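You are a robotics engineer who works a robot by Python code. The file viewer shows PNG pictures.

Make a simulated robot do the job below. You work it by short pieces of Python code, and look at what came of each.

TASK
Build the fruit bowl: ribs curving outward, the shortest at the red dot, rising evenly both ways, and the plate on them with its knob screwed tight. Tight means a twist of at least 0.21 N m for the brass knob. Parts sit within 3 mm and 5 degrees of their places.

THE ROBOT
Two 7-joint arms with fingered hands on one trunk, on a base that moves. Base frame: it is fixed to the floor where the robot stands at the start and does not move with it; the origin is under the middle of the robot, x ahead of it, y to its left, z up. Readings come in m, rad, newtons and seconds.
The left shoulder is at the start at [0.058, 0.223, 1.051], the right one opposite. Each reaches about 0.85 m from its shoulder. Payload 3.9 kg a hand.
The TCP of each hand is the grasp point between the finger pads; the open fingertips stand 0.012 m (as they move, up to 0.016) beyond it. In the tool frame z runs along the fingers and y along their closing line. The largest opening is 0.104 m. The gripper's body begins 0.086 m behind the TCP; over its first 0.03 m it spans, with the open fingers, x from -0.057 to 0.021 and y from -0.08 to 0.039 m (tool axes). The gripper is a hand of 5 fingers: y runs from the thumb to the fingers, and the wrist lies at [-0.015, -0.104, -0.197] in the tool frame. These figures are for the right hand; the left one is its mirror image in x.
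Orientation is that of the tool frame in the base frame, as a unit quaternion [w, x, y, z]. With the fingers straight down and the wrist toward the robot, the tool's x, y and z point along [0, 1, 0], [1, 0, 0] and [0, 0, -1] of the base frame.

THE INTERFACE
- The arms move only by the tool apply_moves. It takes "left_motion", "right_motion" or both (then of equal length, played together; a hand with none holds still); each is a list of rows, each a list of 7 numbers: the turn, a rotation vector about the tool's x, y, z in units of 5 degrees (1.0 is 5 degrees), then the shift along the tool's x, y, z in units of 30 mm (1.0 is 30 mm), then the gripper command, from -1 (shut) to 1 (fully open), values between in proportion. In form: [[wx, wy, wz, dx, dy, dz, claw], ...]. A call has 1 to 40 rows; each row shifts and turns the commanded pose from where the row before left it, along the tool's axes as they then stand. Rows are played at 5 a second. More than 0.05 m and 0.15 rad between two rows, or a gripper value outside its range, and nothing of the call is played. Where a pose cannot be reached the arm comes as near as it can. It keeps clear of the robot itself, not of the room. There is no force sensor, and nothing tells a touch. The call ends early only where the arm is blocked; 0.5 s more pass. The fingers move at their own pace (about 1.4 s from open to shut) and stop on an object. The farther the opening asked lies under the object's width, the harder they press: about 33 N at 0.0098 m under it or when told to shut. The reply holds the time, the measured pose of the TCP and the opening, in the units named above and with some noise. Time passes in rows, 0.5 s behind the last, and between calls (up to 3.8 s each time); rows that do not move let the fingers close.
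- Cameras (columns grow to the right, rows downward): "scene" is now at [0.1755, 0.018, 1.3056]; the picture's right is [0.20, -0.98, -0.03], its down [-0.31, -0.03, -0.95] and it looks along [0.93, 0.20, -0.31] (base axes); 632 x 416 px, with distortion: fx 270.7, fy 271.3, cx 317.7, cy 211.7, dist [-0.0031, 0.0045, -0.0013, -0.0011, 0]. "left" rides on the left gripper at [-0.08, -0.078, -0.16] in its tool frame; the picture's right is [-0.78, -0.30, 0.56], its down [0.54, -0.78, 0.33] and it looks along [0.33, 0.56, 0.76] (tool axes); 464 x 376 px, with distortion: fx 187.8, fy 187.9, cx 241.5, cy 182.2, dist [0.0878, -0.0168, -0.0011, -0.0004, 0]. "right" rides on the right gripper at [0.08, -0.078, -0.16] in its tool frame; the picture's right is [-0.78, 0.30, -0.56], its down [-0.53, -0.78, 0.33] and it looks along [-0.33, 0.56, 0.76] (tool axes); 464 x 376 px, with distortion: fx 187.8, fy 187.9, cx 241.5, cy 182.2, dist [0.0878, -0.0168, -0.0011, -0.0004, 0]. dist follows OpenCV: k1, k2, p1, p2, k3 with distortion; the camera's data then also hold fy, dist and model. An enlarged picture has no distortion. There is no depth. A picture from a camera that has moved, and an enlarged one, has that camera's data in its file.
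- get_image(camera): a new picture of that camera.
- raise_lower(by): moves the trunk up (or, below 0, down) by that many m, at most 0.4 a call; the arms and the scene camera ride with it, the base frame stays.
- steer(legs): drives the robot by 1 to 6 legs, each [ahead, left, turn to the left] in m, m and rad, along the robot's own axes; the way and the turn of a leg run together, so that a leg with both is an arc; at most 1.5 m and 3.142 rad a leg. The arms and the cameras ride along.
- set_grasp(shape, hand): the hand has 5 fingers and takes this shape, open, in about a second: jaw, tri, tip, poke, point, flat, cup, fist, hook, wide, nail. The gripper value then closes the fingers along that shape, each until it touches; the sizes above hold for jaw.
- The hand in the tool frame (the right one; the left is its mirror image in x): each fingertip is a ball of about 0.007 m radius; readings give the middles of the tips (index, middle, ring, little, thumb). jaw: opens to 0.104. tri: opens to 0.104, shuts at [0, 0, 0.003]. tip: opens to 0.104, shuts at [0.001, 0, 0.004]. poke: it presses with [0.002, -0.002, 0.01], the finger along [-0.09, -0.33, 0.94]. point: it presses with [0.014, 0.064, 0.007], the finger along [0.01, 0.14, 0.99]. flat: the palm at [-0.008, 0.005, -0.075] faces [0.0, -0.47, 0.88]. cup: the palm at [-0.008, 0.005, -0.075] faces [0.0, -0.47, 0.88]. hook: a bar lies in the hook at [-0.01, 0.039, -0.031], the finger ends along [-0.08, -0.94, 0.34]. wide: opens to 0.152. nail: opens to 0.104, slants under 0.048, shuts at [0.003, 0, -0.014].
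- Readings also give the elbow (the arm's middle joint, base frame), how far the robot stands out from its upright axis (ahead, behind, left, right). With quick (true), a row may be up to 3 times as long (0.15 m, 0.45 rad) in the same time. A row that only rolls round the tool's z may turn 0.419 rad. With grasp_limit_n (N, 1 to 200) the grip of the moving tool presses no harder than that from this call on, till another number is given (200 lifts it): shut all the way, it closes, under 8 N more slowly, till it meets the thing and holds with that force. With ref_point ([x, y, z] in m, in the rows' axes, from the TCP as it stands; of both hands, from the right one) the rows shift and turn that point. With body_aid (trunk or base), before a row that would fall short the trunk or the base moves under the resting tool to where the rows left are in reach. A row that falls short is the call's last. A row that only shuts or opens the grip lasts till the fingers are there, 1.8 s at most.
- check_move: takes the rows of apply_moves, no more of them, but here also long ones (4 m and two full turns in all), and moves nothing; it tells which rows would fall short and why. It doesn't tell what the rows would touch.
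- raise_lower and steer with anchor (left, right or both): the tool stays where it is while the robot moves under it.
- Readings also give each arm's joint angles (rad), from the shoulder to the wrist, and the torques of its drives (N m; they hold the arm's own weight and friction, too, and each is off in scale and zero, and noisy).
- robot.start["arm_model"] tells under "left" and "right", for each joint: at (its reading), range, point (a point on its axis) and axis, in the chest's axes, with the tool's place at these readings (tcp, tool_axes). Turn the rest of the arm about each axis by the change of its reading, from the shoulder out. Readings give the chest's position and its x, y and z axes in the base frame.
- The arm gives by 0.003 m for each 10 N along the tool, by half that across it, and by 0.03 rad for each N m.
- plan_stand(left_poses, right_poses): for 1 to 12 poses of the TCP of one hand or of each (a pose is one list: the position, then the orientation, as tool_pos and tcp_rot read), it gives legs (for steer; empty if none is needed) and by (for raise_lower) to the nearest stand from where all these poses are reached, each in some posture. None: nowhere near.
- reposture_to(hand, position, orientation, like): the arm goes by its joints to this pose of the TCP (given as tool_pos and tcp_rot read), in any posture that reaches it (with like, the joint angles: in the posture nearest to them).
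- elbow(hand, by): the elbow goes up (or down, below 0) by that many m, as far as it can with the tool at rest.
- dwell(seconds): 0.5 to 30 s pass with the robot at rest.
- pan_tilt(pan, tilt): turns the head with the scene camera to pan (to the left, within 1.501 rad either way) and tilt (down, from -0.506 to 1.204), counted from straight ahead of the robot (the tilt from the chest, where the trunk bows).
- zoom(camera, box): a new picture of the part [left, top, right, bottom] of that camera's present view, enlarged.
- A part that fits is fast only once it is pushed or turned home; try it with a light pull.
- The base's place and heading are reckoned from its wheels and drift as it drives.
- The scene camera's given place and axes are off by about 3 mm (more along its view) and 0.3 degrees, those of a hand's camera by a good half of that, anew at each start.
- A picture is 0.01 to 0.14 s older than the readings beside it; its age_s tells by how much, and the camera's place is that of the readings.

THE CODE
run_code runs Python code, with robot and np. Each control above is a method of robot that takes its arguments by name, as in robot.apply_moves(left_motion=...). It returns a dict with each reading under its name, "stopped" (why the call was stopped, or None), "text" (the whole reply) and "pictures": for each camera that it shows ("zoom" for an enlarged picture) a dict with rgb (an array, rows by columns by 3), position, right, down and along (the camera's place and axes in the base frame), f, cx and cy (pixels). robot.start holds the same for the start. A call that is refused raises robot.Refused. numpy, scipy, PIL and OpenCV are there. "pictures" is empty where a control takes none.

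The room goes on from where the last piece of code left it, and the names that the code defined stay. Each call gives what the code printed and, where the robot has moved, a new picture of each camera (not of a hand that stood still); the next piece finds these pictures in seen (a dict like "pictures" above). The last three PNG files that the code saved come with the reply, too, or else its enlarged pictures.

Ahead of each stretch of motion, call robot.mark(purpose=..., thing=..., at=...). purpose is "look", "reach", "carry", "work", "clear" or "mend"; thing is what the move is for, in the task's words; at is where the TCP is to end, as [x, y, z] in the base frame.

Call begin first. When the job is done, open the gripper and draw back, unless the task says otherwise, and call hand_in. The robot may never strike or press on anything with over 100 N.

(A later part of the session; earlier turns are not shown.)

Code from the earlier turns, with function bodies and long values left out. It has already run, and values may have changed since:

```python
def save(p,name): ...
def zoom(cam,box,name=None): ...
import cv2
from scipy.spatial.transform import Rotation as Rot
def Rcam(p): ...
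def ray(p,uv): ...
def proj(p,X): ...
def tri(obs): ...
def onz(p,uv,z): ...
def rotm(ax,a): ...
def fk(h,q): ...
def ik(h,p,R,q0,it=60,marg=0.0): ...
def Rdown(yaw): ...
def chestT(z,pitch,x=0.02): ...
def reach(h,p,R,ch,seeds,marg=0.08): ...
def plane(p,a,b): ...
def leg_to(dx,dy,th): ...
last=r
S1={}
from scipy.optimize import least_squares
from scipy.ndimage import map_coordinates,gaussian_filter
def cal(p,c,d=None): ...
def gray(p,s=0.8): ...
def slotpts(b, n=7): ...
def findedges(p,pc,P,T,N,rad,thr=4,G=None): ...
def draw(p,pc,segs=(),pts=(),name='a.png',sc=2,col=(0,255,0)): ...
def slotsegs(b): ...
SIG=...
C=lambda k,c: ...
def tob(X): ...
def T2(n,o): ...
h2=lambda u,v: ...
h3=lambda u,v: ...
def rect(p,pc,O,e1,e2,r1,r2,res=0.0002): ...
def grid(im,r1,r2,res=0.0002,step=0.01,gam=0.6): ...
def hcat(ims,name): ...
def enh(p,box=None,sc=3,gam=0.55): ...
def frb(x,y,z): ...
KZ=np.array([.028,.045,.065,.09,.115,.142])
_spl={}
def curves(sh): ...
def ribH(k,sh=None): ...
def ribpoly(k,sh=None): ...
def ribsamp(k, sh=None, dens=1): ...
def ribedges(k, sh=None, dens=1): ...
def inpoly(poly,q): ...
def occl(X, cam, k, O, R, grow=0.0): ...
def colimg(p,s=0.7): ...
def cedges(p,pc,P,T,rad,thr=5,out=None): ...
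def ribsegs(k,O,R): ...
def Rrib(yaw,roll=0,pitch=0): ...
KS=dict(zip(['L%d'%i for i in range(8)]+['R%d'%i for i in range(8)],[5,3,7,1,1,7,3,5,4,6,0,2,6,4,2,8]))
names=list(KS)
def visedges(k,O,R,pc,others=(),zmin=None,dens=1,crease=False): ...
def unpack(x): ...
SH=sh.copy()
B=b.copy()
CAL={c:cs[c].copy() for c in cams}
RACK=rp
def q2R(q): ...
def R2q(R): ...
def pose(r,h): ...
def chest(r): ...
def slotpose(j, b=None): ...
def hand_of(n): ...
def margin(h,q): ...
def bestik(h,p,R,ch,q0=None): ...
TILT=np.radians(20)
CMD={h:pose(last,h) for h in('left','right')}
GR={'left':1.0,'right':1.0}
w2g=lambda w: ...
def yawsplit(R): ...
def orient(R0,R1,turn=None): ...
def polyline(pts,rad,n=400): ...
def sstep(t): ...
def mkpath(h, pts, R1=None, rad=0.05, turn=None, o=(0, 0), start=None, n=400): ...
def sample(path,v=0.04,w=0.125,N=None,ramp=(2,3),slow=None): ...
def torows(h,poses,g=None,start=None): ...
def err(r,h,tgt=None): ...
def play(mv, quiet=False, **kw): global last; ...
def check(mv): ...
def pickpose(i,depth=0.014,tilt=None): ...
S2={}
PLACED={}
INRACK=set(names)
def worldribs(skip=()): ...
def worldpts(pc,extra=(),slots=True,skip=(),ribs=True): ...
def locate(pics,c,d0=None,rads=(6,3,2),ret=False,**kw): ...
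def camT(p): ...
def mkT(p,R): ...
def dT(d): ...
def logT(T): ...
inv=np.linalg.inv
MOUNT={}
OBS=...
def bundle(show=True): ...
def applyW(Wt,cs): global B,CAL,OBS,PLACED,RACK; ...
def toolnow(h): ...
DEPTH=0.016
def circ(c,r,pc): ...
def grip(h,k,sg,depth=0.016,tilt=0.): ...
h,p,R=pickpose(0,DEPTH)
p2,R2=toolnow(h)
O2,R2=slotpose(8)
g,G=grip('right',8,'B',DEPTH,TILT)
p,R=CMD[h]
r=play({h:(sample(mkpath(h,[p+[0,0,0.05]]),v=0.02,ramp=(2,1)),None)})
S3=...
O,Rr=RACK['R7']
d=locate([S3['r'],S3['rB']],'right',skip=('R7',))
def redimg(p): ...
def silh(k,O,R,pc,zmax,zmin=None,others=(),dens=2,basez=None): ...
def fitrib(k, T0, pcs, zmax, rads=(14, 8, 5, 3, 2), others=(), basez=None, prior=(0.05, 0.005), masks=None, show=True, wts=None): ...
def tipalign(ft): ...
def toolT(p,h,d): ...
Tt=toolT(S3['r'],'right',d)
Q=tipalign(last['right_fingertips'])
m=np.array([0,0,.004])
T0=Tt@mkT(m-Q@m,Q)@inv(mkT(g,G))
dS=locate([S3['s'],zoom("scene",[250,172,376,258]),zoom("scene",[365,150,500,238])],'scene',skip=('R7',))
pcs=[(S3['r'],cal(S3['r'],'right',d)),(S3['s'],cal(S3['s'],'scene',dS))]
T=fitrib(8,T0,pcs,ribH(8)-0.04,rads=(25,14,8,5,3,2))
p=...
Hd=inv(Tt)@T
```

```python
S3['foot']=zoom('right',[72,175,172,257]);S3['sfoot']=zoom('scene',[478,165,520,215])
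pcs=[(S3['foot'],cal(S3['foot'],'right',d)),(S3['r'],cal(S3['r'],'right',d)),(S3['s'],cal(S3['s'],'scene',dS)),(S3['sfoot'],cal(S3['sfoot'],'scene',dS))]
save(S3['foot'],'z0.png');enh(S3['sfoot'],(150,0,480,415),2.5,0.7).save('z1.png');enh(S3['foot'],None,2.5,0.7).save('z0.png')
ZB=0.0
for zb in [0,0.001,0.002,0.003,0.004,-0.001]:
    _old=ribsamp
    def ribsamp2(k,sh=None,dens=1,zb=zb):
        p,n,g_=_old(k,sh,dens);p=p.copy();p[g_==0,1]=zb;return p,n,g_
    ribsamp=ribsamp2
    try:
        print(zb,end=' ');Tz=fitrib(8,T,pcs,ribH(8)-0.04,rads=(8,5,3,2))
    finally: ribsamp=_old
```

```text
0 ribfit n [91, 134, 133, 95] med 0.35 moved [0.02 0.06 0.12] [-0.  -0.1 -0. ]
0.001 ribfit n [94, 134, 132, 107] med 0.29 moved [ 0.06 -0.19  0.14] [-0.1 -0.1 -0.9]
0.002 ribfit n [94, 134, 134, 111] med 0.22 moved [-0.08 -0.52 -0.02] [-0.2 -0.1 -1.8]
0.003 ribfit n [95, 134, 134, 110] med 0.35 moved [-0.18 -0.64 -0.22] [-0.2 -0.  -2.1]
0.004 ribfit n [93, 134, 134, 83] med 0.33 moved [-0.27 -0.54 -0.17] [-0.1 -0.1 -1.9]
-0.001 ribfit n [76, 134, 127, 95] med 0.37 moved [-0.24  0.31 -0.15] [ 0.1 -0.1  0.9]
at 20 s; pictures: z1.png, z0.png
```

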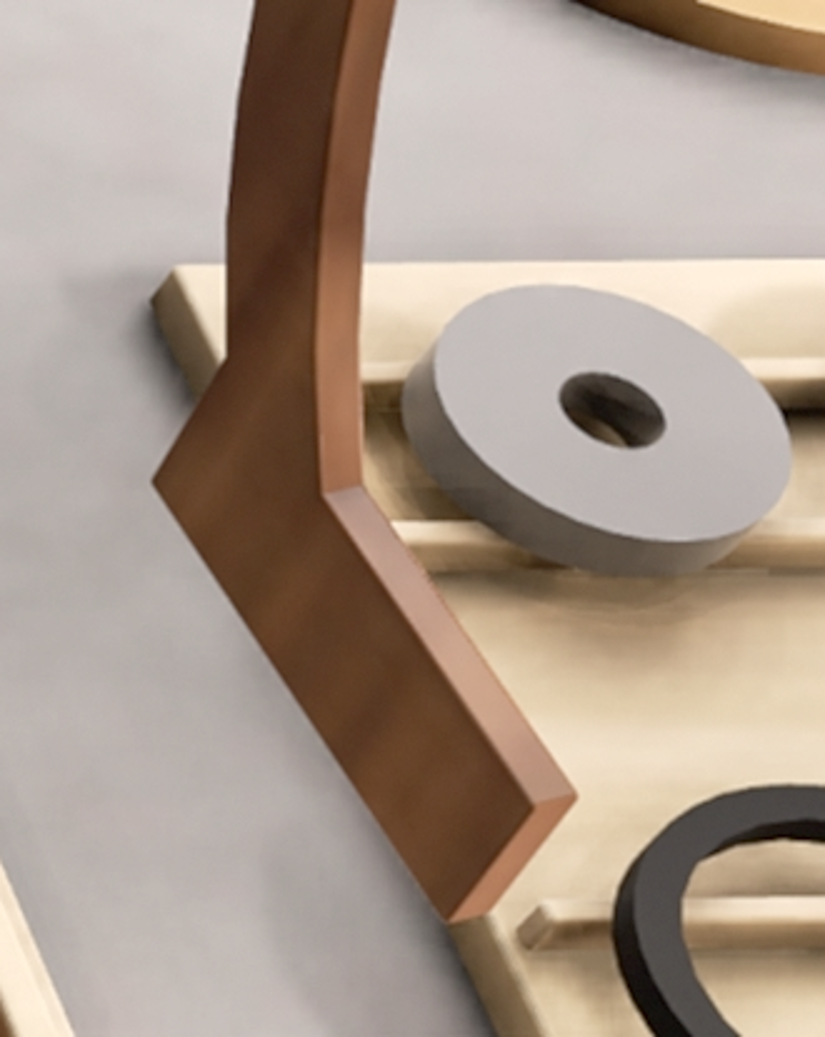

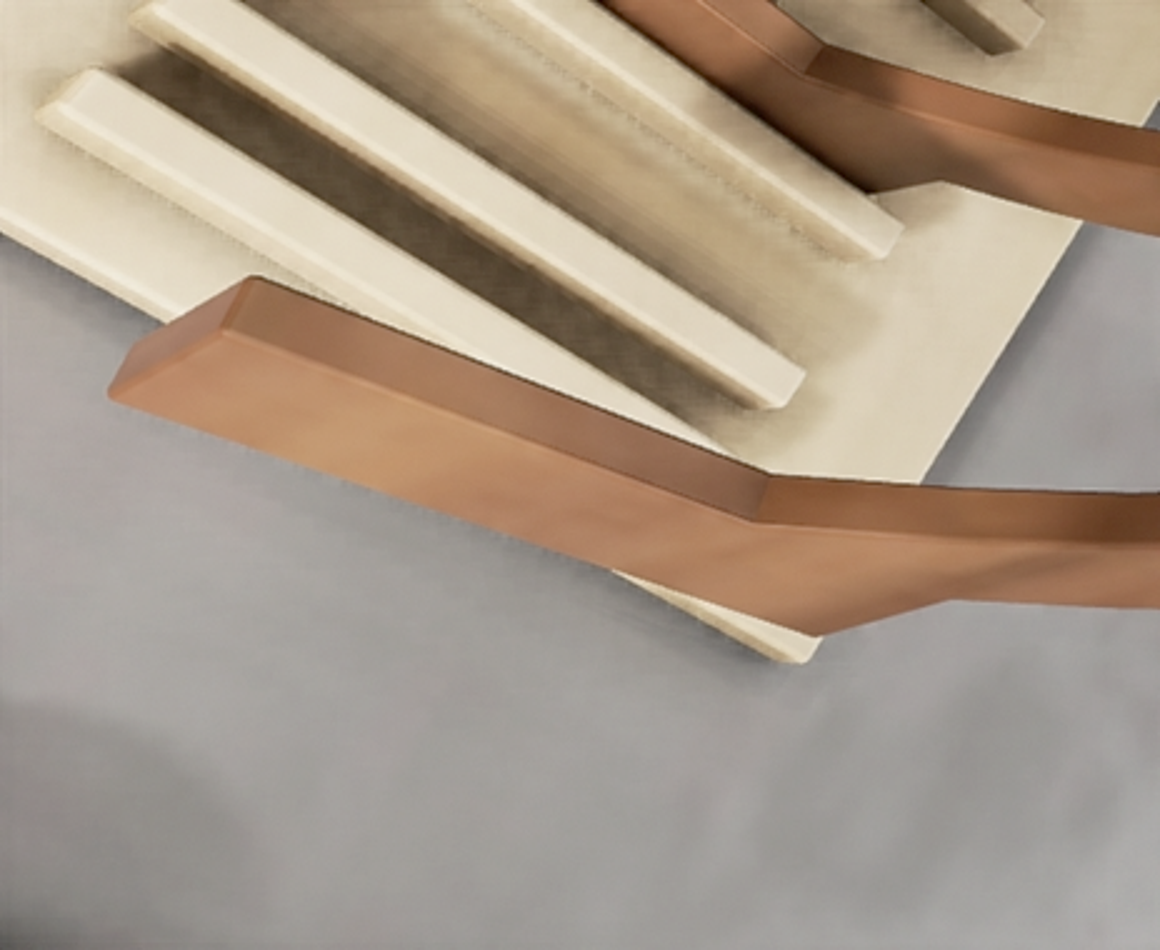

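```python
e=zoom('left',[355,215,440,285]);enh(e,None,2.5,0.7).save('z0.png')
dL=locate([zoom("left",[240,120,464,376]),zoom("left",[225,20,360,148])],'left')
pc=cal(e,'left',dL)
for n in ['L3','L4']:
    O,R=RACK[n];print(n,((pc['position']-O)@R).round(4))
O,R=RACK['L3']
for x_,z_ in [(0.01,0.028),(0.025,0.028),(0.04,0.028),(0.056,0.04),(0.064,0.053)]:
    ys=np.arange(-0.006,0.006,0.00002);uv=proj(pc,O+np.c_[0*ys+x_,ys,0*ys+z_]@R.T)
    pr=map_coordinates(e['rgb'].astype(float).mean(2),[uv[:,1],uv[:,0]],order=3);g_=np.gradient(gaussian_filter(pr,5))
    print(x_,z_,(ys[g_.argmin()]*1000).round(2),(ys[g_.argmax()]*1000).round(2),((ys[g_.argmax()]-ys[g_.argmin()])*1000).round(2),pr[::30].round())
p=S1['B3'];pc=cal(p,'scene',dS)
O,R=slotpose(0)
for j in (0,1,-1,2,-2):
  O,R=slotpose(j)
  for x_ in (0.02,0.05):
    ys=np.arange(-0.006,0.006,0.00002);uv=proj(pc,O+np.c_[0*ys+x_,ys,0*ys+0.03]@R.T)
    pr=map_coordinates(p['rgb'].astype(float).mean(2),[uv[:,1],uv[:,0]],order=3);g_=np.gradient(gaussian_filter(pr,5))
    print(j,((ys[g_.argmax()]-ys[g_.argmin()])*1000).round(2),end=';')
```

```text
left n 740 med 0.14 [0.27 0.01 0.1 ] [-0.5  0.5  2.3]
L3 [-0.033   0.0063  0.2961]
L4 [-0.0331  0.0422  0.2961]
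0.01 0.028 3.74 3.4 -0.34 [104. 106.  90.  87.  77.  34.  57.  65.  72.  74.  77.  78.  78.  79.
  79.  57.  81.  15.   0.   0.]
0.025 0.028 3.7 3.36 -0.34 [87. 80. 72. 74. 67. 37. 49. 54. 68. 70. 70. 70. 72. 70. 69. 38. 67. 21.
 42. 66.]
0.04 0.028 3.66 3.3 -0.36 [95. 88. 84. 86. 70. 39. 51. 37. 55. 58. 58. 55. 56. 58. 60. 30. 58. 21.
 50. 77.]
0.056 0.04 3.6 3.28 -0.32 [145. 135. 130. 129. 122.  95.  43.  37.  36.  36.  34.  35.  35.  34.
  35.  21.  73.  53.  68. 105.]
0.064 0.053 -2.58 3.52 6.1 [168. 164. 161. 162. 159. 162.  27.  24.  24.  24.  25.  25.  26.  26.
  30.  18. 160. 167. 164. 165.]
0 6.6;0 6.64;1 6.6;1 6.66;-1 6.66;-1 6.62;2 6.58;2 6.6;-2 6.64;-2 6.6;
at 20 s; pictures: z0.png
```

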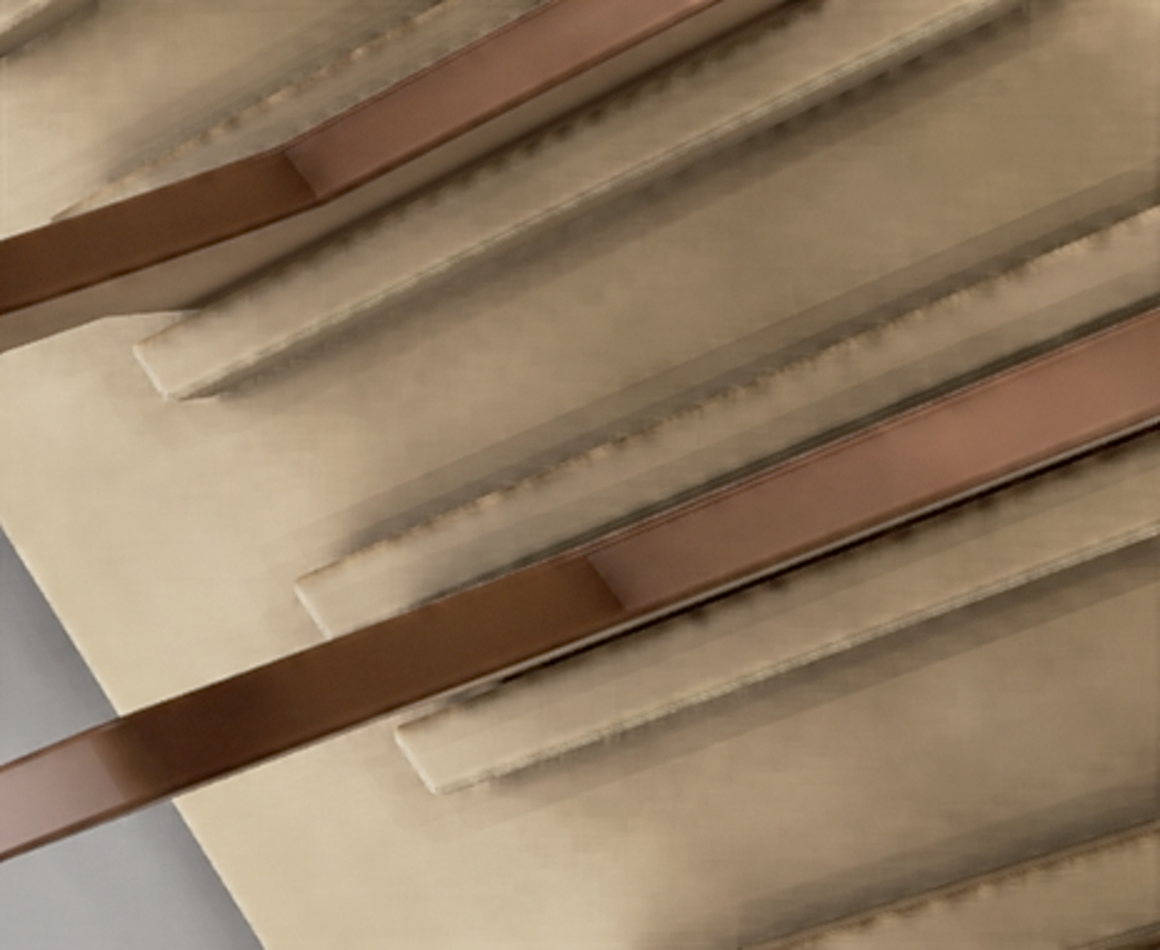

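```python
RHO=0.0005
def rounded(P,Tn,N,F,camloc,rho=None):
    rho=RHO if rho is None else rho
    v=camloc-P;o=np.cross(Tn,v);o/=np.linalg.norm(o,axis=1)[:,None]+1e-12;o*=np.sign((o*(N+F)).sum(1))[:,None]
    return P-rho*(N+F)+rho*o
KZ=KZ-0.002;_spl.clear();SH=SH.copy();SH[1]=0.026;SH[3]-=0.002;SH[2]=0.006
RACK={n:(O+[0,0,0.002],R) for n,(O,R) in RACK.items()}
Theld=T@mkT([0,0,0.002],np.eye(3))
# groups of pictures sharing one camera pose
GRP=[('scene',[S2['sB'],S2['sR'],S2['sL']],[]),('scene',[S1['B'],S1['L1'],S1['L2'],S1['R1'],S1['R2']],[]),('right',[S2['r'],S2['rB']],[]),('left',[S2['l'],S2['lB'],e],[]),
     ('right',[S3['r'],S3['rB'],S3['foot']],[1]),('scene',[S3['s'],S3['sfoot'],zoom("scene",[250,172,376,258]),zoom("scene",[365,150,450,238])],[1])]
ds=[]
for c,ps,hd in GRP: ds.append(locate(ps,c,skip=('R7',) if hd else ()))
B0=B.copy();RK0=dict(RACK)
def unp(x):
    sh=x[:17];rho=x[17];b=B0.copy();b[4:7]=x[18:21];rk={}
    for n in names:
        o=x[21:25] if n[0]=='L' else x[25:29];O,R=RK0[n];c=RK0[n[0]+'4'][0];Q=rotm([0,0,1],o[3]);rk[n]=(c+Q@(O-c)+o[:3],Q@R)
    return sh,rho,b,rk,Theld@dT(x[29:35]),x[35:].reshape(-1,6)
x=np.r_[SH,RHO,B[4:7],np.zeros(14),np.concatenate(ds)]
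for rad in (5,3,2):
    sh,rho,b,rk,Th,ds=unp(x);SH=sh.copy();ES=[];ER=[];P,Tt_,N_,I=slotpts(b)
    for gi,(c,ps,hd) in enumerate(GRP):
        al={n:(KS[n],*rk[n]) for n in names}
        if hd: al['R7']=(8,Th[:3,3],Th[:3,:3])
        for p in ps:
            pc=cal(p,c,ds[gi]);uv,nn,ok=cedges(p,pc,P,Tt_,2.5)
            if ok.sum()>20: ES.append((gi,p,uv[ok],nn[ok],ok))
            for n,(k,O,R) in al.items():
                if (O-pc['position'])@pc['along']<0.05 or (c!='scene' and n[0]!=c[0].upper()):continue
                held=bool(hd) and n=='R7';Pp,Tn,Nn,F,G_=ribedges(k);uv,nn,ok=cedges(p,pc,O+rounded(Pp,Tn,Nn,F,(pc['position']-O)@R,rho)@R.T,Tn@R.T,rad if held else 2.5)
                if ok.sum()<3: continue
                ok&=visedges(k,O,R,pc,[al[m] for m in names if m[0]==n[0] and abs(int(m[1])-int(n[1])) in(1,2)],zmin=None if held else 0.016)
                if held: ok&=Pp[:,2]<0.1
                if ok.sum():ER.append((gi,p,n,held,uv[ok],nn[ok],ok))
    def res(x):
        sh,rho,b,rk,Th,ds=unp(x);P=slotpts(b)[0];out=[];pcs={id(p):cal(p,c,ds[gi]) for gi,(c,ps,hd) in enumerate(GRP) for p in ps};pe={k:ribedges(k,sh) for k in range(9)}
        for gi,p,uv,nn,ok in ES: out.append(((proj(pcs[id(p)],P[ok])-uv)*nn).sum(1))
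        for gi,p,n,held,uv,nn,ok in ER:
            O,R=(Th[:3,3],Th[:3,:3]) if held else rk[n];Pp,Tn,Nn,F,_=[a[ok] for a in pe[KS[n]]];pc=pcs[id(p)]
            out.append((2 if held else 1)*((proj(pc,O+rounded(Pp,Tn,Nn,F,(pc['position']-O)@R,rho)@R.T)-uv)*nn).sum(1))
        return np.r_[np.concatenate(out),np.concatenate([0.5*(ds[gi]-CAL[c])/SIG[c] for gi,(c,_,_) in enumerate(GRP)]),(x[19]-0.1001)/2e-5]
    s=least_squares(res,x,loss='cauchy',f_scale=0.15*rad,x_scale=1e-3,max_nfev=6);x=s.x;print(rad,len(s.fun),np.median(np.abs(s.fun)),(x[:21]*1000).round(2))
sh,rho,b,rk,Th,ds=unp(x);print((x[21:35]*1000).round(2));print(np.c_[np.degrees(ds[:,:3]),ds[:,3:]*1000].round(2))
```

```text
scene n 974 med 0.22 [0.14 0.27 0.25] [-1.2 -0.4  4.6]
scene n 1378 med 0.24 [0.11 0.26 0.25] [-1.  -0.8  4.5]
right n 971 med 0.15 [-0.17 -0.04  0.  ] [0.8 0.6 1.3]
left n 757 med 0.14 [ 0.23 -0.07  0.1 ] [0.  0.  2.3]
right n 923 med 0.15 [-0.11 -0.12  0.06] [ 1.6 -0.3  0.7]
scene n 785 med 0.26 [0.14 0.23 0.23] [-0.6 -0.4  4.4]
5 5681 0.15791501404799352 [ 67.73  26.02   5.75  52.39  10.92  46.54  59.57  71.05  81.11  88.19
  94.11  67.38  79.14  88.7   96.23 100.89 103.73   0.26  30.18 100.22
   6.41]
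3 5682 0.13283434360145013 [ 67.74  26.02   5.63  52.38  10.92  46.49  59.54  71.04  81.09  88.16
  94.09  67.37  79.09  88.61  96.24 100.83 103.73   0.25  30.18 100.23
   6.41]
2 5682 0.09031936922654787 [ 67.99  26.15   5.67  52.45  10.94  46.45  59.49  70.93  80.95  87.99
  93.74  67.75  79.42  88.85  96.42 100.96 103.95   0.65  30.18 100.21
   6.4 ]
[-0.23  0.03  0.29 -0.93 -0.04  0.05  0.14  0.47  1.89 -8.06  2.39 -0.12
  0.14 -1.91]
[[ 0.19  0.26  0.25 -1.04  0.24  5.08]
 [ 0.19  0.25  0.25 -0.95  0.21  5.04]
 [-0.12  0.01  0.01  0.25  0.75  2.02]
 [ 0.25 -0.12  0.1   0.41  0.14  2.28]
 [-0.07 -0.05  0.07  0.85 -0.24  1.17]
 [ 0.18  0.24  0.25 -0.7   0.04  4.9 ]]
at 20 s; pictures: 081_zoom.png, 082_zoom.png
```

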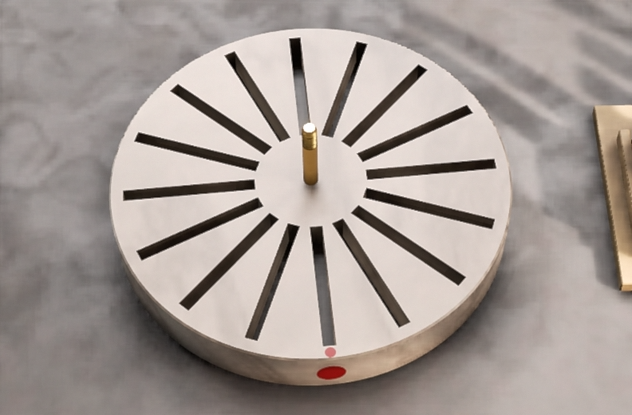

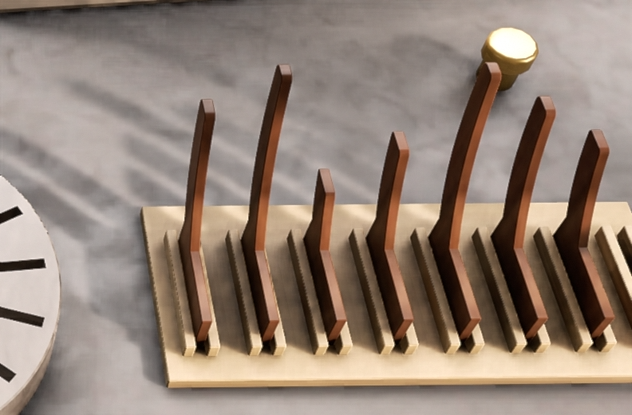

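```python
SH=sh.copy();RHO=float(rho);B=b.copy();RACK=rk;Theld=Th
def silh(k,O,R,pc,zmax,zmin=None,others=(),dens=2,basez=None):
    P,Tn,N,F,G=ribedges(k,None,dens);vis=visedges(k,O,R,pc,others,zmin,dens)&(P[:,2]<zmax)
    if basez is not None: vis&=(O+P@R.T)[:,2]>basez
    P=rounded(P,Tn,N,F,(pc['position']-O)@R);return P[vis],Tn[vis],(N+F)[vis]
def worldpts(pc,extra=(),slots=True,skip=(),ribs=True):
    Ps=[];Ts=[];W=worldribs(skip);cam=pc['position'];obs=[w[:3] for w in W]+list(extra)
    if slots:
        P,T,N,I=slotpts(B,9);ok=~np.isin(I,[j%16 for j in PLACED])
        for k,O,R in obs:
            if np.linalg.norm(O[:2]-B[:2])<0.3: ok&=~occl(P,cam,k,O,R,grow=0.001)
        Ps.append(P[ok]);Ts.append(T[ok])
    if ribs:
      for k,O,R,zm in W:
        X=O+R@[0.06,0,0.04]
        if (X-cam)@pc['along']<0.03:continue
        uv=proj(pc,X)[0];H,Wd=pc['rgb'].shape[:2]
        if not(-100<uv[0]<Wd+100 and -100<uv[1]<H+100):continue
        P,Tn,_=silh(k,O,R,pc,1,zm,[o for o in obs if 1e-4<np.linalg.norm(o[1]-O)<0.085],1)
        Ps.append(O+P@R.T);Ts.append(Tn@R.T)
    return np.vstack(Ps),np.vstack(Ts)
d=ds[4];dS=ds[5];Tt=toolT(S3['r'],'right',d);Hd=inv(Tt)@Theld
print('rot vs nominal (tool axes)',np.degrees(Rot.from_matrix(Hd[:3,:3]@G).as_rotvec()).round(2))
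print('tips in rib frame',((inv(Hd)@np.c_[np.array(last['right_fingertips'])[[0,4]],[1,1]].T).T[:,:3]*1000).round(1),[float(c(0.1235)) for c in curves(SH)])
T1=fitrib(8,Theld,[(S3[k],cal(S3[k],'right',d)) for k in('r','foot')],0.1,rads=(3,2))
# base side: outer radius and bottom
p=S1['B3'];pc=cal(p,'scene',ds[1]);Xt=onz(pc,(302,365),B[2]);Rb=np.linalg.norm(Xt[:2]-B[:2]);print('top edge r',Rb)
t=np.linspace(0,2*np.pi,200);ring=lambda r,z,c=None:np.c_[(B if c is None else c)[0]+r*np.cos(t),(B if c is None else c)[1]+r*np.sin(t),z+0*t]
p=S2['lB'];draw(p,cal(p,'left',ds[3]),[ring(0.109,B[2]-0.001),ring(0.109,B[2]-0.026)],name='z0.png',sc=3)
draw(S3['f'],cal(S3['f'],'right',d),ribsegs(8,Theld[:3,3],Theld[:3,:3]),name='z1.png')
print(B,RACK['R0'][0],RACK['L0'][0])
```

```text
rot vs nominal (tool axes) [  6.02  -1.76 -12.37]
tips in rib frame [[ 93.9   6.2 123.1]
 [ 93.   -7.9 123.5]] [0.09038122762583152, 0.10227315174123613]
ribfit n [134, 93] med 0.21 moved [-0.03 -0.24 -0.05] [-0.3 -0.4  1.2]
top edge r 0.10760766173544184
[ 1.2026863  -0.04499847  0.80792753  2.95694575  0.03017548  0.1002053
  0.00640334] [ 1.12114301 -0.21190559  0.78580613] [1.2960239  0.40286867 0.78592374]
at 20 s; pictures: z0.png, z1.png
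```

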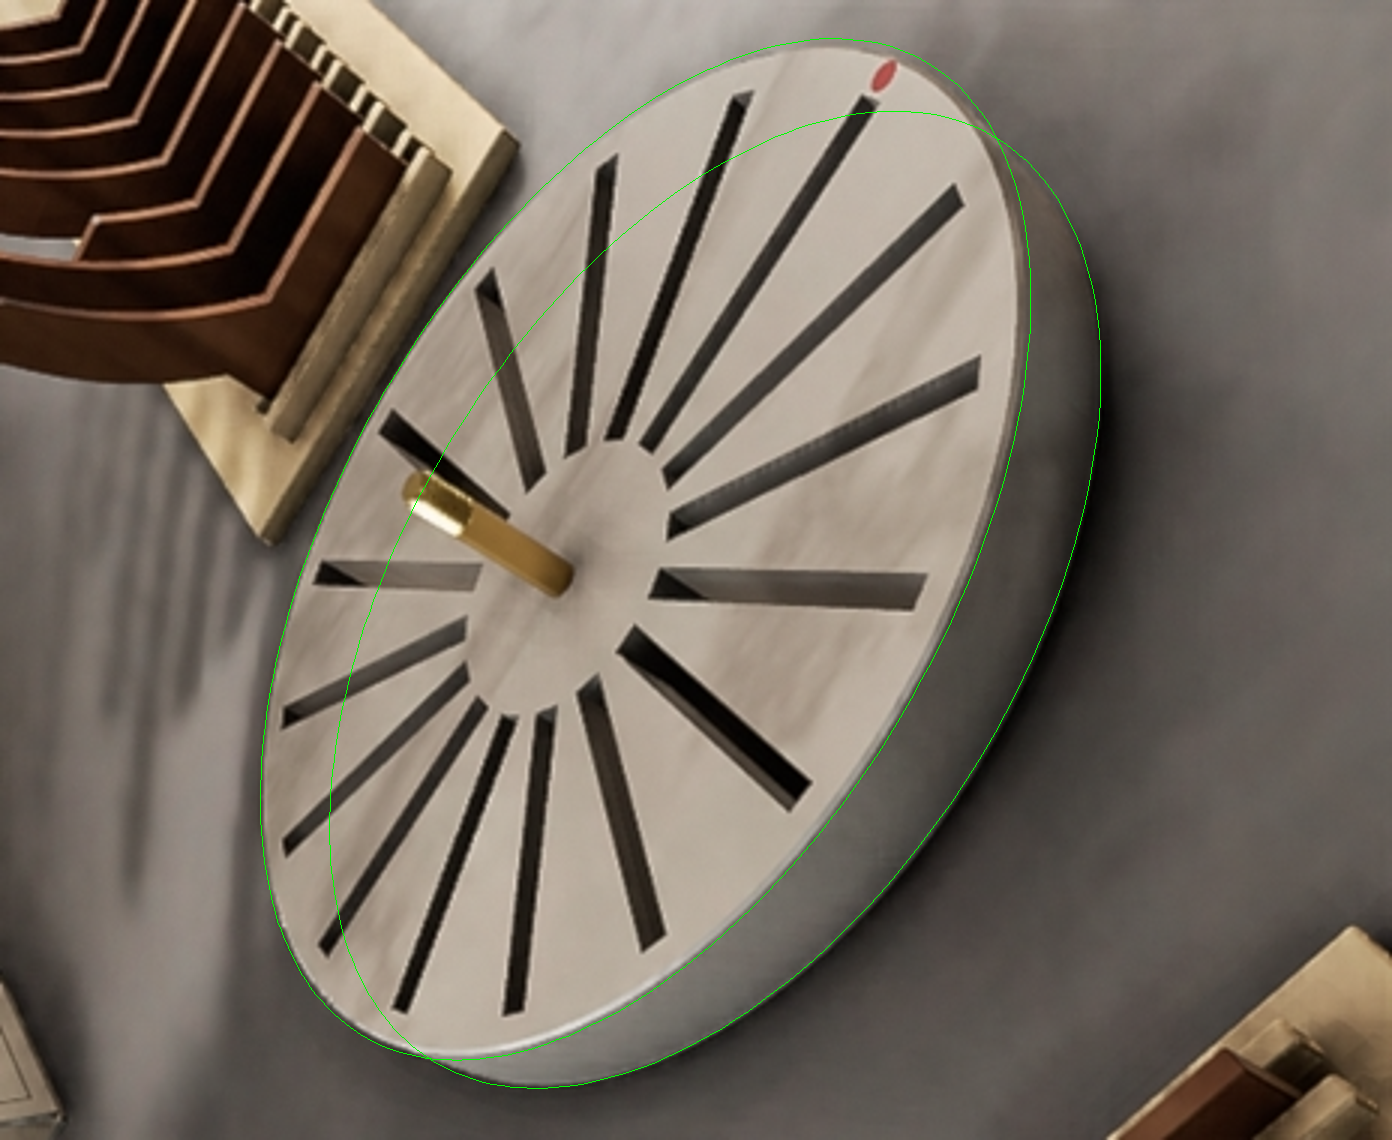

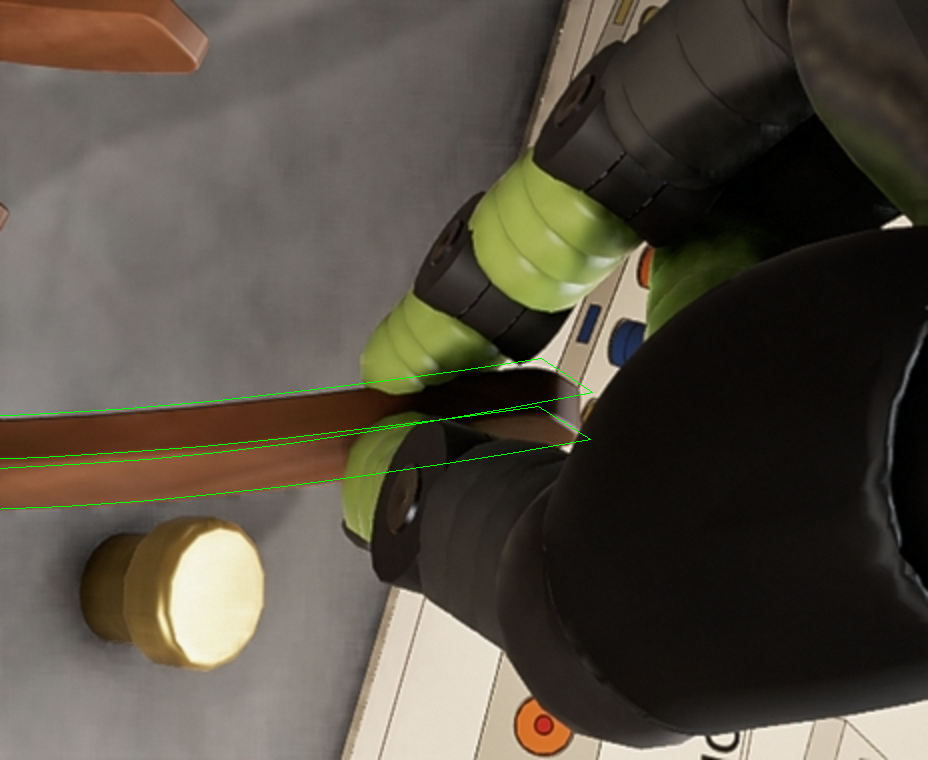

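```python
from scipy.spatial import cKDTree
def slotpose(j,b=None):
    b=B if b is None else b;a=b[3]+j*np.pi/8;R=Rrib(a)
    return np.array([b[0],b[1],b[2]-0.026])+R@[(b[4]+b[5])/2-SH[0]/2,0,0],R
def slotT(j): return mkT(*slotpose(j))
def handsph(h,w):
    S=[];u=w/2
    def ch(pts,n=3):
        for a,b_ in zip(pts[:-1],pts[1:]):
            for t in np.linspace(0,1,n+1): S.append(np.array(a)*(1-t)+np.array(b_)*t)
    ch([(0.001,u+.007,.004,.0075),(0.003,u+.015,-.009,.0085),(0.006,.026+.6*u,-.030,.0095),(0.009,.027,-.066,.012)])
    for x_,dz in((-.009,0),(-.026,-.005),(-.041,-.015)): ch([(x_,-.004,-.049+dz,.008),(x_,.008,-.034+dz,.0085),(x_,.032,-.037+dz,.0095),(x_,.027,-.07+dz,.012)])
    ch([(0,-u-.007,.003,.008),(0,-u-.022,-.009,.010),(0,-.036-.4*u,-.045,.013),(-.003,-.035,-.085,.02)])
    for x_ in(0,-.018,-.036): ch([(x_,.015,-.078,.02),(x_*.6-.006,-.045,-.12,.028)])
    ch([(-.015,-.055,-.133,.036),(-.015,-.075,-.158,.04),(-.015,-.104,-.197,.055)],2);ch([(.08,-.078,-.16,.03),(.088,-.088,-.178,.03),(.02,-.1,-.19,.015)],2)
    S=np.array(S)
    if h=='left':S[:,0]*=-1
    return S
def ribcloud(k,O,R):
    p=ribsamp(k,None,2)[0];pl=ribpoly(k);p=np.vstack([p,pl]);return O+np.c_[p[:,0],0*p[:,0],p[:,1]]@R.T
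def statics(skip=()):
    P=[ribcloud(*w[:3]) for w in worldribs(skip)]+[np.c_[np.full(10,B[0]),np.full(10,B[1]),np.linspace(B[2],B[2]+.047,10)]]
    return np.vstack(P)
def clearance(h,poses,w=0.,held=None,skip=(),S=None):
    tr=cKDTree(statics(skip));S=handsph(h,w) if S is None else S;dh=[];dr=[];dz=[]
    for p,R in poses:
        X=p+S[:,:3]@R.T;dh.append((tr.query(X)[0]-S[:,3]-0.003).min());dz.append((X[:,2]-S[:,3]).min()-B[2])
        if held: T=mkT(p,R)@held[1];dr.append((tr.query(ribcloud(held[0],T[:3,3],T[:3,:3]))[0]-0.006).min())
    return (np.array(dh)*1000).round().astype(int),(np.array(dr)*1000).round().astype(int),int(min(dz)*1000)
p=zoom('scene',[440,50,632,190]);pc=cal(p,'scene');S=handsph('right',0);draw(p,pc,[circ(Tt[:3,3]+Tt[:3,:3]@s[:3],s[3],pc) for s in S],name='z0.png')
p=zoom('scene',[40,60,232,190]);pc=cal(p,'scene');S=handsph('left',0.023);pl,Rl=toolnow('left');draw(p,pc,[circ(pl+Rl@s[:3],s[3],pc) for s in S],name='z1.png')
def ribtarget(j,x,z,pitch,y=0,roll=0): return slotT(j)@mkT([x,y,0.026+z],Rrib(0,np.radians(roll),-np.radians(pitch)))
def TpR(T): return T[:3,3].copy(),T[:3,:3].copy()
INRACK.discard('R7')
pH,RH=TpR(ribtarget(8,0.003,0.008,4)@inv(Hd));p0=CMD['right'][0];zc=0.93+0.128
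ps=sample(mkpath('right',[np.r_[p0[:2],zc],np.r_[pH[:2],zc],pH],RH,rad=0.05,o=(0.03,0.04)),v=0.035,ramp=(2,4))
print(len(ps),clearance('right',ps,0,(8,Hd)));print(robot.check_move(right_motion=torows('right',ps))['text'])
```

```text
21 (array([ 99, 118, 146, 154, 145, 140, 141, 148, 142, 142, 147, 159, 174,
       193, 210, 211, 187, 166, 151, 142, 137]), array([ 51,  55,  65,  69,  53,  37,  21,  39,  37,  20,  36,  51,  75,
       105,  83,  63,  39,  28,  27,  26,  26]), 129)
every row is in reach
right fingertips at the last pose, as now bent (base frame): [[1.32, -0.061, 0.947], [1.301, -0.075, 1.006], [1.311, -0.084, 1.018], [1.319, -0.089, 1.027], [1.317, -0.075, 0.947]]
at 20 s; pictures: scene, z0.png, z1.png
```

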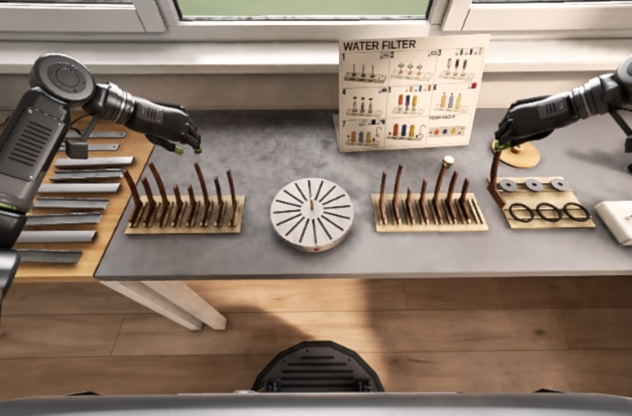

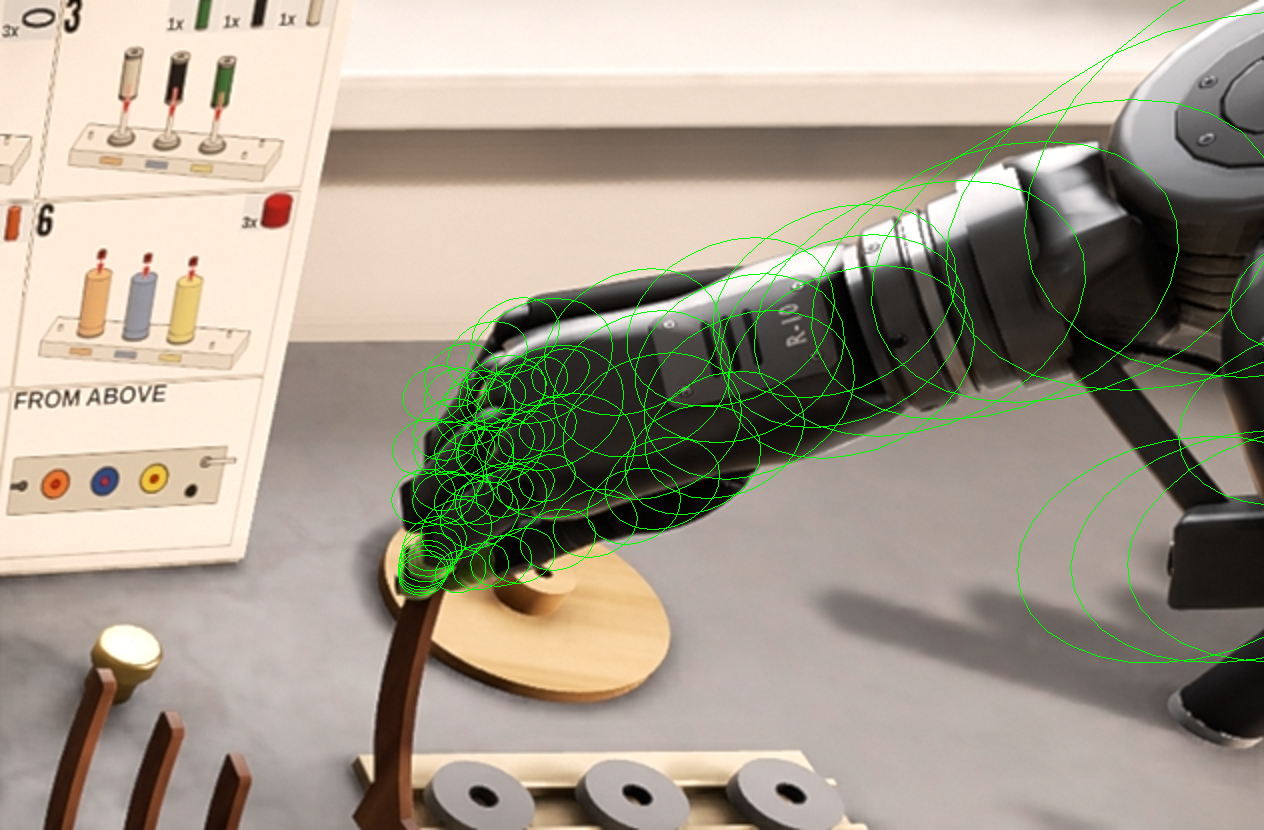

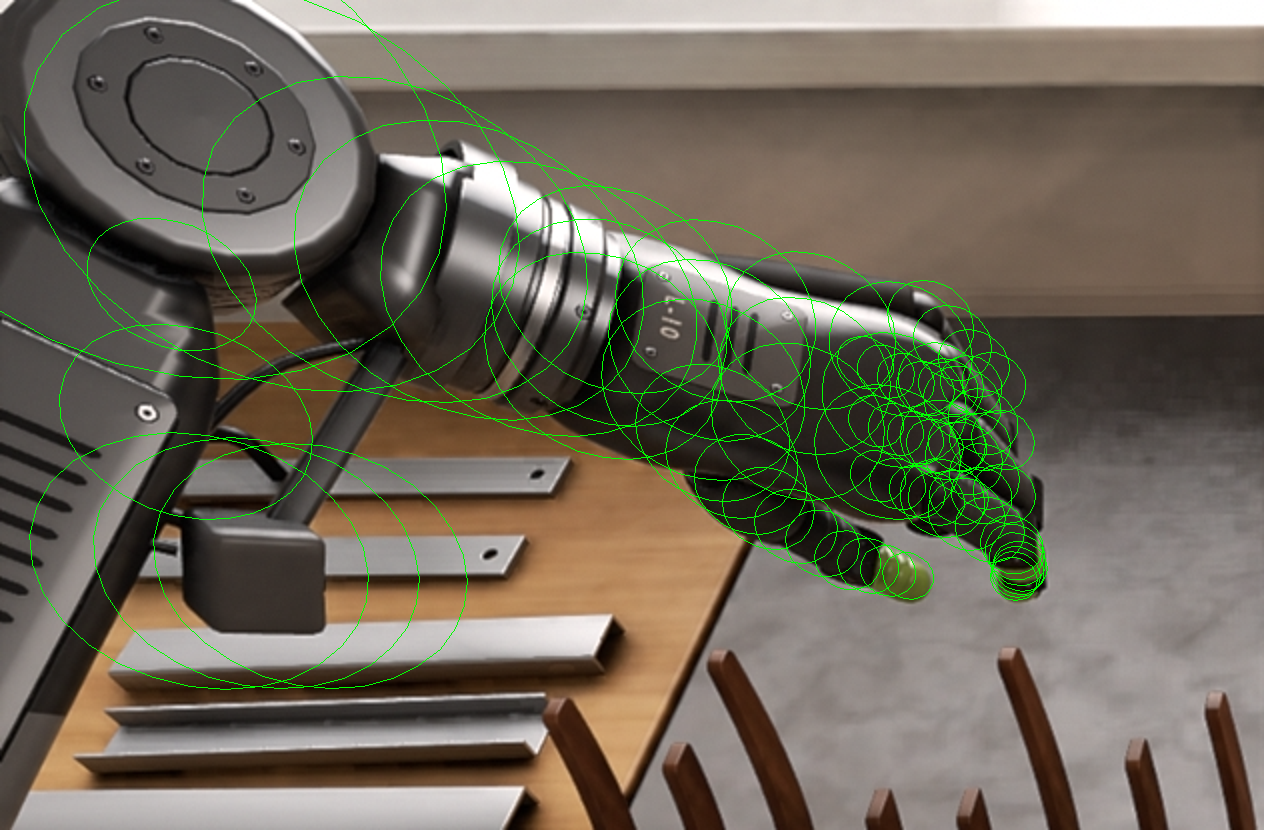

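```python
def zoomon(c,full,X,m=4,minw=None):
    uv=proj(cal(full,c),X);H,W=full['rgb'].shape[:2];lo=uv.min(0)-m;hi=uv.max(0)+m;ce=(lo+hi)/2
    w=max(hi[0]-lo[0],(hi[1]-lo[1])*W/H,W/6 if minw is None else minw);w=min(w,W-1);hh=w*H/W
    x0=np.clip(ce[0]-w/2,0,W-w);y0=np.clip(ce[1]-hh/2,0,H-hh)
    return robot.zoom(camera=c,box=[int(x0),int(y0),int(x0+w),int(y0+hh)])['pictures']['zoom']
HANDS={}
def handocc(X,cam,hands=('left','right')):
    out=np.zeros(len(X),bool)
    for h in hands:
        p,R=CMD[h];S=handsph(h,max(0,last[h+'_width']))[:-7];c=p+S[:,:3]@R.T;v=X-cam;L=np.linalg.norm(v,axis=1);v=v/L[:,None]
        t=v@(c-cam).T;d2=((c-cam)**2).sum(1)[None]-t**2;out|=((d2<(S[:,3]*0.95)**2)&(t>0.03)&(t<L[:,None])).any(1)
    return out
def locate(pics,c,d0=None,rads=(6,3,2),show=True,pw=0.3,**kw):
    d=(CAL[c] if d0 is None else d0).copy();W=[]
    for p in pics:
        pc=cal(p,c,d);P,T=worldpts(pc,**kw);uv=proj(pc,P);H_,W_=p['rgb'].shape[:2]
        ok=(uv[:,0]>0)&(uv[:,0]<W_)&(uv[:,1]>0)&(uv[:,1]<H_);P,T=P[ok],T[ok];ok=~handocc(P,pc['position']);W.append((P[ok],T[ok]))
    for it,rad in enumerate(rads):
        use=[i for i in range(len(pics)) if len(W[i][0]) and (it>0 or i==0 or len(rads)<3)]
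        E={i:cedges(pics[i],cal(pics[i],c,d),*W[i],rad) for i in use}
        f=lambda d:np.r_[np.concatenate([((proj(cal(pics[i],c,d),W[i][0][ok])-uv[ok])*n[ok]).sum(1) for i,(uv,n,ok) in E.items() if ok.any()]),pw*(d-CAL[c])/SIG[c]]
        s=least_squares(f,d,loss='cauchy',f_scale=0.15*rad,x_scale=1e-3);d=s.x
    if show: print(' ',c,'n',len(s.fun),'med %.2f'%np.median(np.abs(s.fun)),np.degrees(d[:3]).round(2),(d[3:]*1000).round(1))
    return d
def fitrib(k,T0,pcs,zmax,rads=(14,8,5,3,2),others=(),basez=None,prior=(0.05,0.005),show=True,coarse=None):
    T=T0.copy();c=mkT([0.05,0,0.03],np.eye(3));ci=inv(c);d=np.zeros(6)
    for it,rad in enumerate(rads):
        T=T0@c@dT(d)@ci;O,R=T[:3,3],T[:3,:3];E=[]
        for ii,(p,pc) in enumerate(pcs):
            if rad>8 and coarse is not None and ii not in coarse: continue
            P,Tn,out=silh(k,O,R,pc,zmax,others=others,basez=basez)
            if len(P)==0: continue
            X=O+P@R.T
            if rad>4: uv,n,ok=findedges(p,pc,X,Tn@R.T,-out@R.T,rad,thr=8,G=redimg(p))
            else: uv,n,ok=cedges(p,pc,X,Tn@R.T,rad,out=out@R.T)
            sg=np.sign(((proj(pc,X+1e-3*out@R.T)-proj(pc,X))*n).sum(1));ins=uv-2.5*n*sg[:,None]
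            ok&=map_coordinates(redimg(p),[ins[:,1],ins[:,0]],order=1,mode='nearest')>45
            ok&=~handocc(X,pc['position'])
            E.append((pc,P[ok],uv[ok],n[ok]))
        def f(d):
            T=T0@c@dT(d)@ci
            return np.r_[np.concatenate([((proj(pc,T[:3,3]+P@T[:3,:3].T)-uv)*n).sum(1) for pc,P,uv,n in E if len(P)]),d[:3]/prior[0]*.3,d[3:]/prior[1]*.3]
        s=least_squares(f,d,loss='cauchy',f_scale=0.2*rad,x_scale=1e-3);d=s.x
    T=T0@c@dT(d)@ci
    if show: print('  ribfit n',[len(e[1]) for e in E],'med %.2f'%np.median(np.abs(s.fun)),'moved',np.degrees(d[:3]).round(2),(d[3:]*1000).round(1))
    return T
def report(j,T):
    L=inv(slotT(j))@T;toe=L[:3,3];heel=(L@[SH[0],0,0,1])[:3];yaw,pit,rol=Rot.from_matrix(L[:3,:3]).as_euler('ZYX',degrees=True)
    print('  toe x %.2f y %.2f z %.2f | heel x %.2f y %.2f z %.2f | yaw %.2f toe-down %.2f roll %.2f'%(toe[0]*1e3,toe[1]*1e3,toe[2]*1e3-26,(heel[0]-SH[0])*1e3,heel[1]*1e3,heel[2]*1e3-26,yaw,-pit,rol))
    return L
DS={'d':CAL['scene'].copy()}
def measure(h,k,j,Hd,pic=True,rads=(20,12,6,3,2),show=True):
    fh=robot.get_image(camera=h)['pictures'][h];fs=robot.get_image(camera='scene')['pictures']['scene']
    T0=camT(fh)@inv(MOUNT[h])@Hd;X=lambda P:T0[:3,3]+np.array(P)@T0[:3,:3].T
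    O,R=slotpose(j);foot=np.vstack([X([[0,0,0],[.068,0,0],[0,0,.026],[.075,0,.045]]),O+np.array([[0,0,.026],[.07,0,.026]])@R.T]);whole=np.vstack([ring(.1,B[2])[::10],X([[.09,0,ribH(k)-.02]])])
    ph=[zoomon(h,fh,whole,2),zoomon(h,fh,foot,10)];psn=[zoomon('scene',fs,whole,3),zoomon('scene',fs,foot,6,minw=70)]
    ex=[(k,T0[:3,3],T0[:3,:3])];oth=[w[:3] for w in worldribs() if np.linalg.norm(w[1][:2]-B[:2])<0.1]
    dh=locate(ph,h,extra=ex,show=show);dsn=locate(psn,'scene',d0=DS['d'],extra=ex,show=show);DS['d']=dsn
    Tt=toolT(ph[0],h,dh);pcs=[(p,cal(p,h,dh)) for p in ph]+[(p,cal(p,'scene',dsn)) for p in psn]
    T=fitrib(k,Tt@Hd,pcs,ribH(k)-0.026 if k>1 else 0.04,rads=rads,others=oth,basez=B[2]+0.0015,coarse=(0,2),show=show)
    OBS.append((h,camT(ph[0]),camT(cal(ph[0],h,dh))))
    L=report(j,T);e=logT(inv(mkT(*CMD[h]))@Tt);print('  tool-cmd (world mm)',((Tt[:3,3]-CMD[h][0])*1000).round(2),np.degrees(CMD[h][1]@e[:3]).round(2))
    if pic:
        hcat([draw(p,pc,ribsegs(k,T[:3,3],T[:3,:3])+[slotsegs(B)[j%16]],name=None,sc=2).crop(bx) for (p,pc),bx in zip((pcs[1],pcs[3]),((0,0,928,760),(280,0,984,830)))],'m.png')
    return dict(T=T,Tt=Tt,Hd=inv(Tt)@T,pcs=pcs,L=L)
r=play({'right':(ps,None)});print(r['right_fingertips'][0],r['right_fingertips'][4])
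M=measure('right',8,8,Hd)
```

```text
right n 21 t 24.4 err [-1.   1.8  2.1] [-0.12 -0.18  0.06] w 0.0001 q [1.066, 0.257, -0.859, 1.288, 1.246, -1.054, -0.923] chest 1.1884 None
[0.0025, 0.0058, 0.0038] [0.0024, -0.0077, 0.0035]
  right n 471 med 0.19 [-0.39 -0.02 -0.17] [0.4 1.1 2.6]
  scene n 561 med 0.14 [0.3  0.19 0.25] [-0.2  1.5  5.2]
  ribfit n [43, 18, 46, 17] med 0.87 moved [ 3.39 25.75  8.44] [-45.2   6.2 -11. ]
  toe x -51.00 y 0.05 z 18.25 | heel x -56.49 y 10.50 z -6.40 | yaw 9.50 toe-down -21.26 roll 4.59
  tool-cmd (world mm) [-0.56  1.8   1.05] [-0.34 -0.16  0.06]
at 24 s; pictures: scene, right, m.png
```

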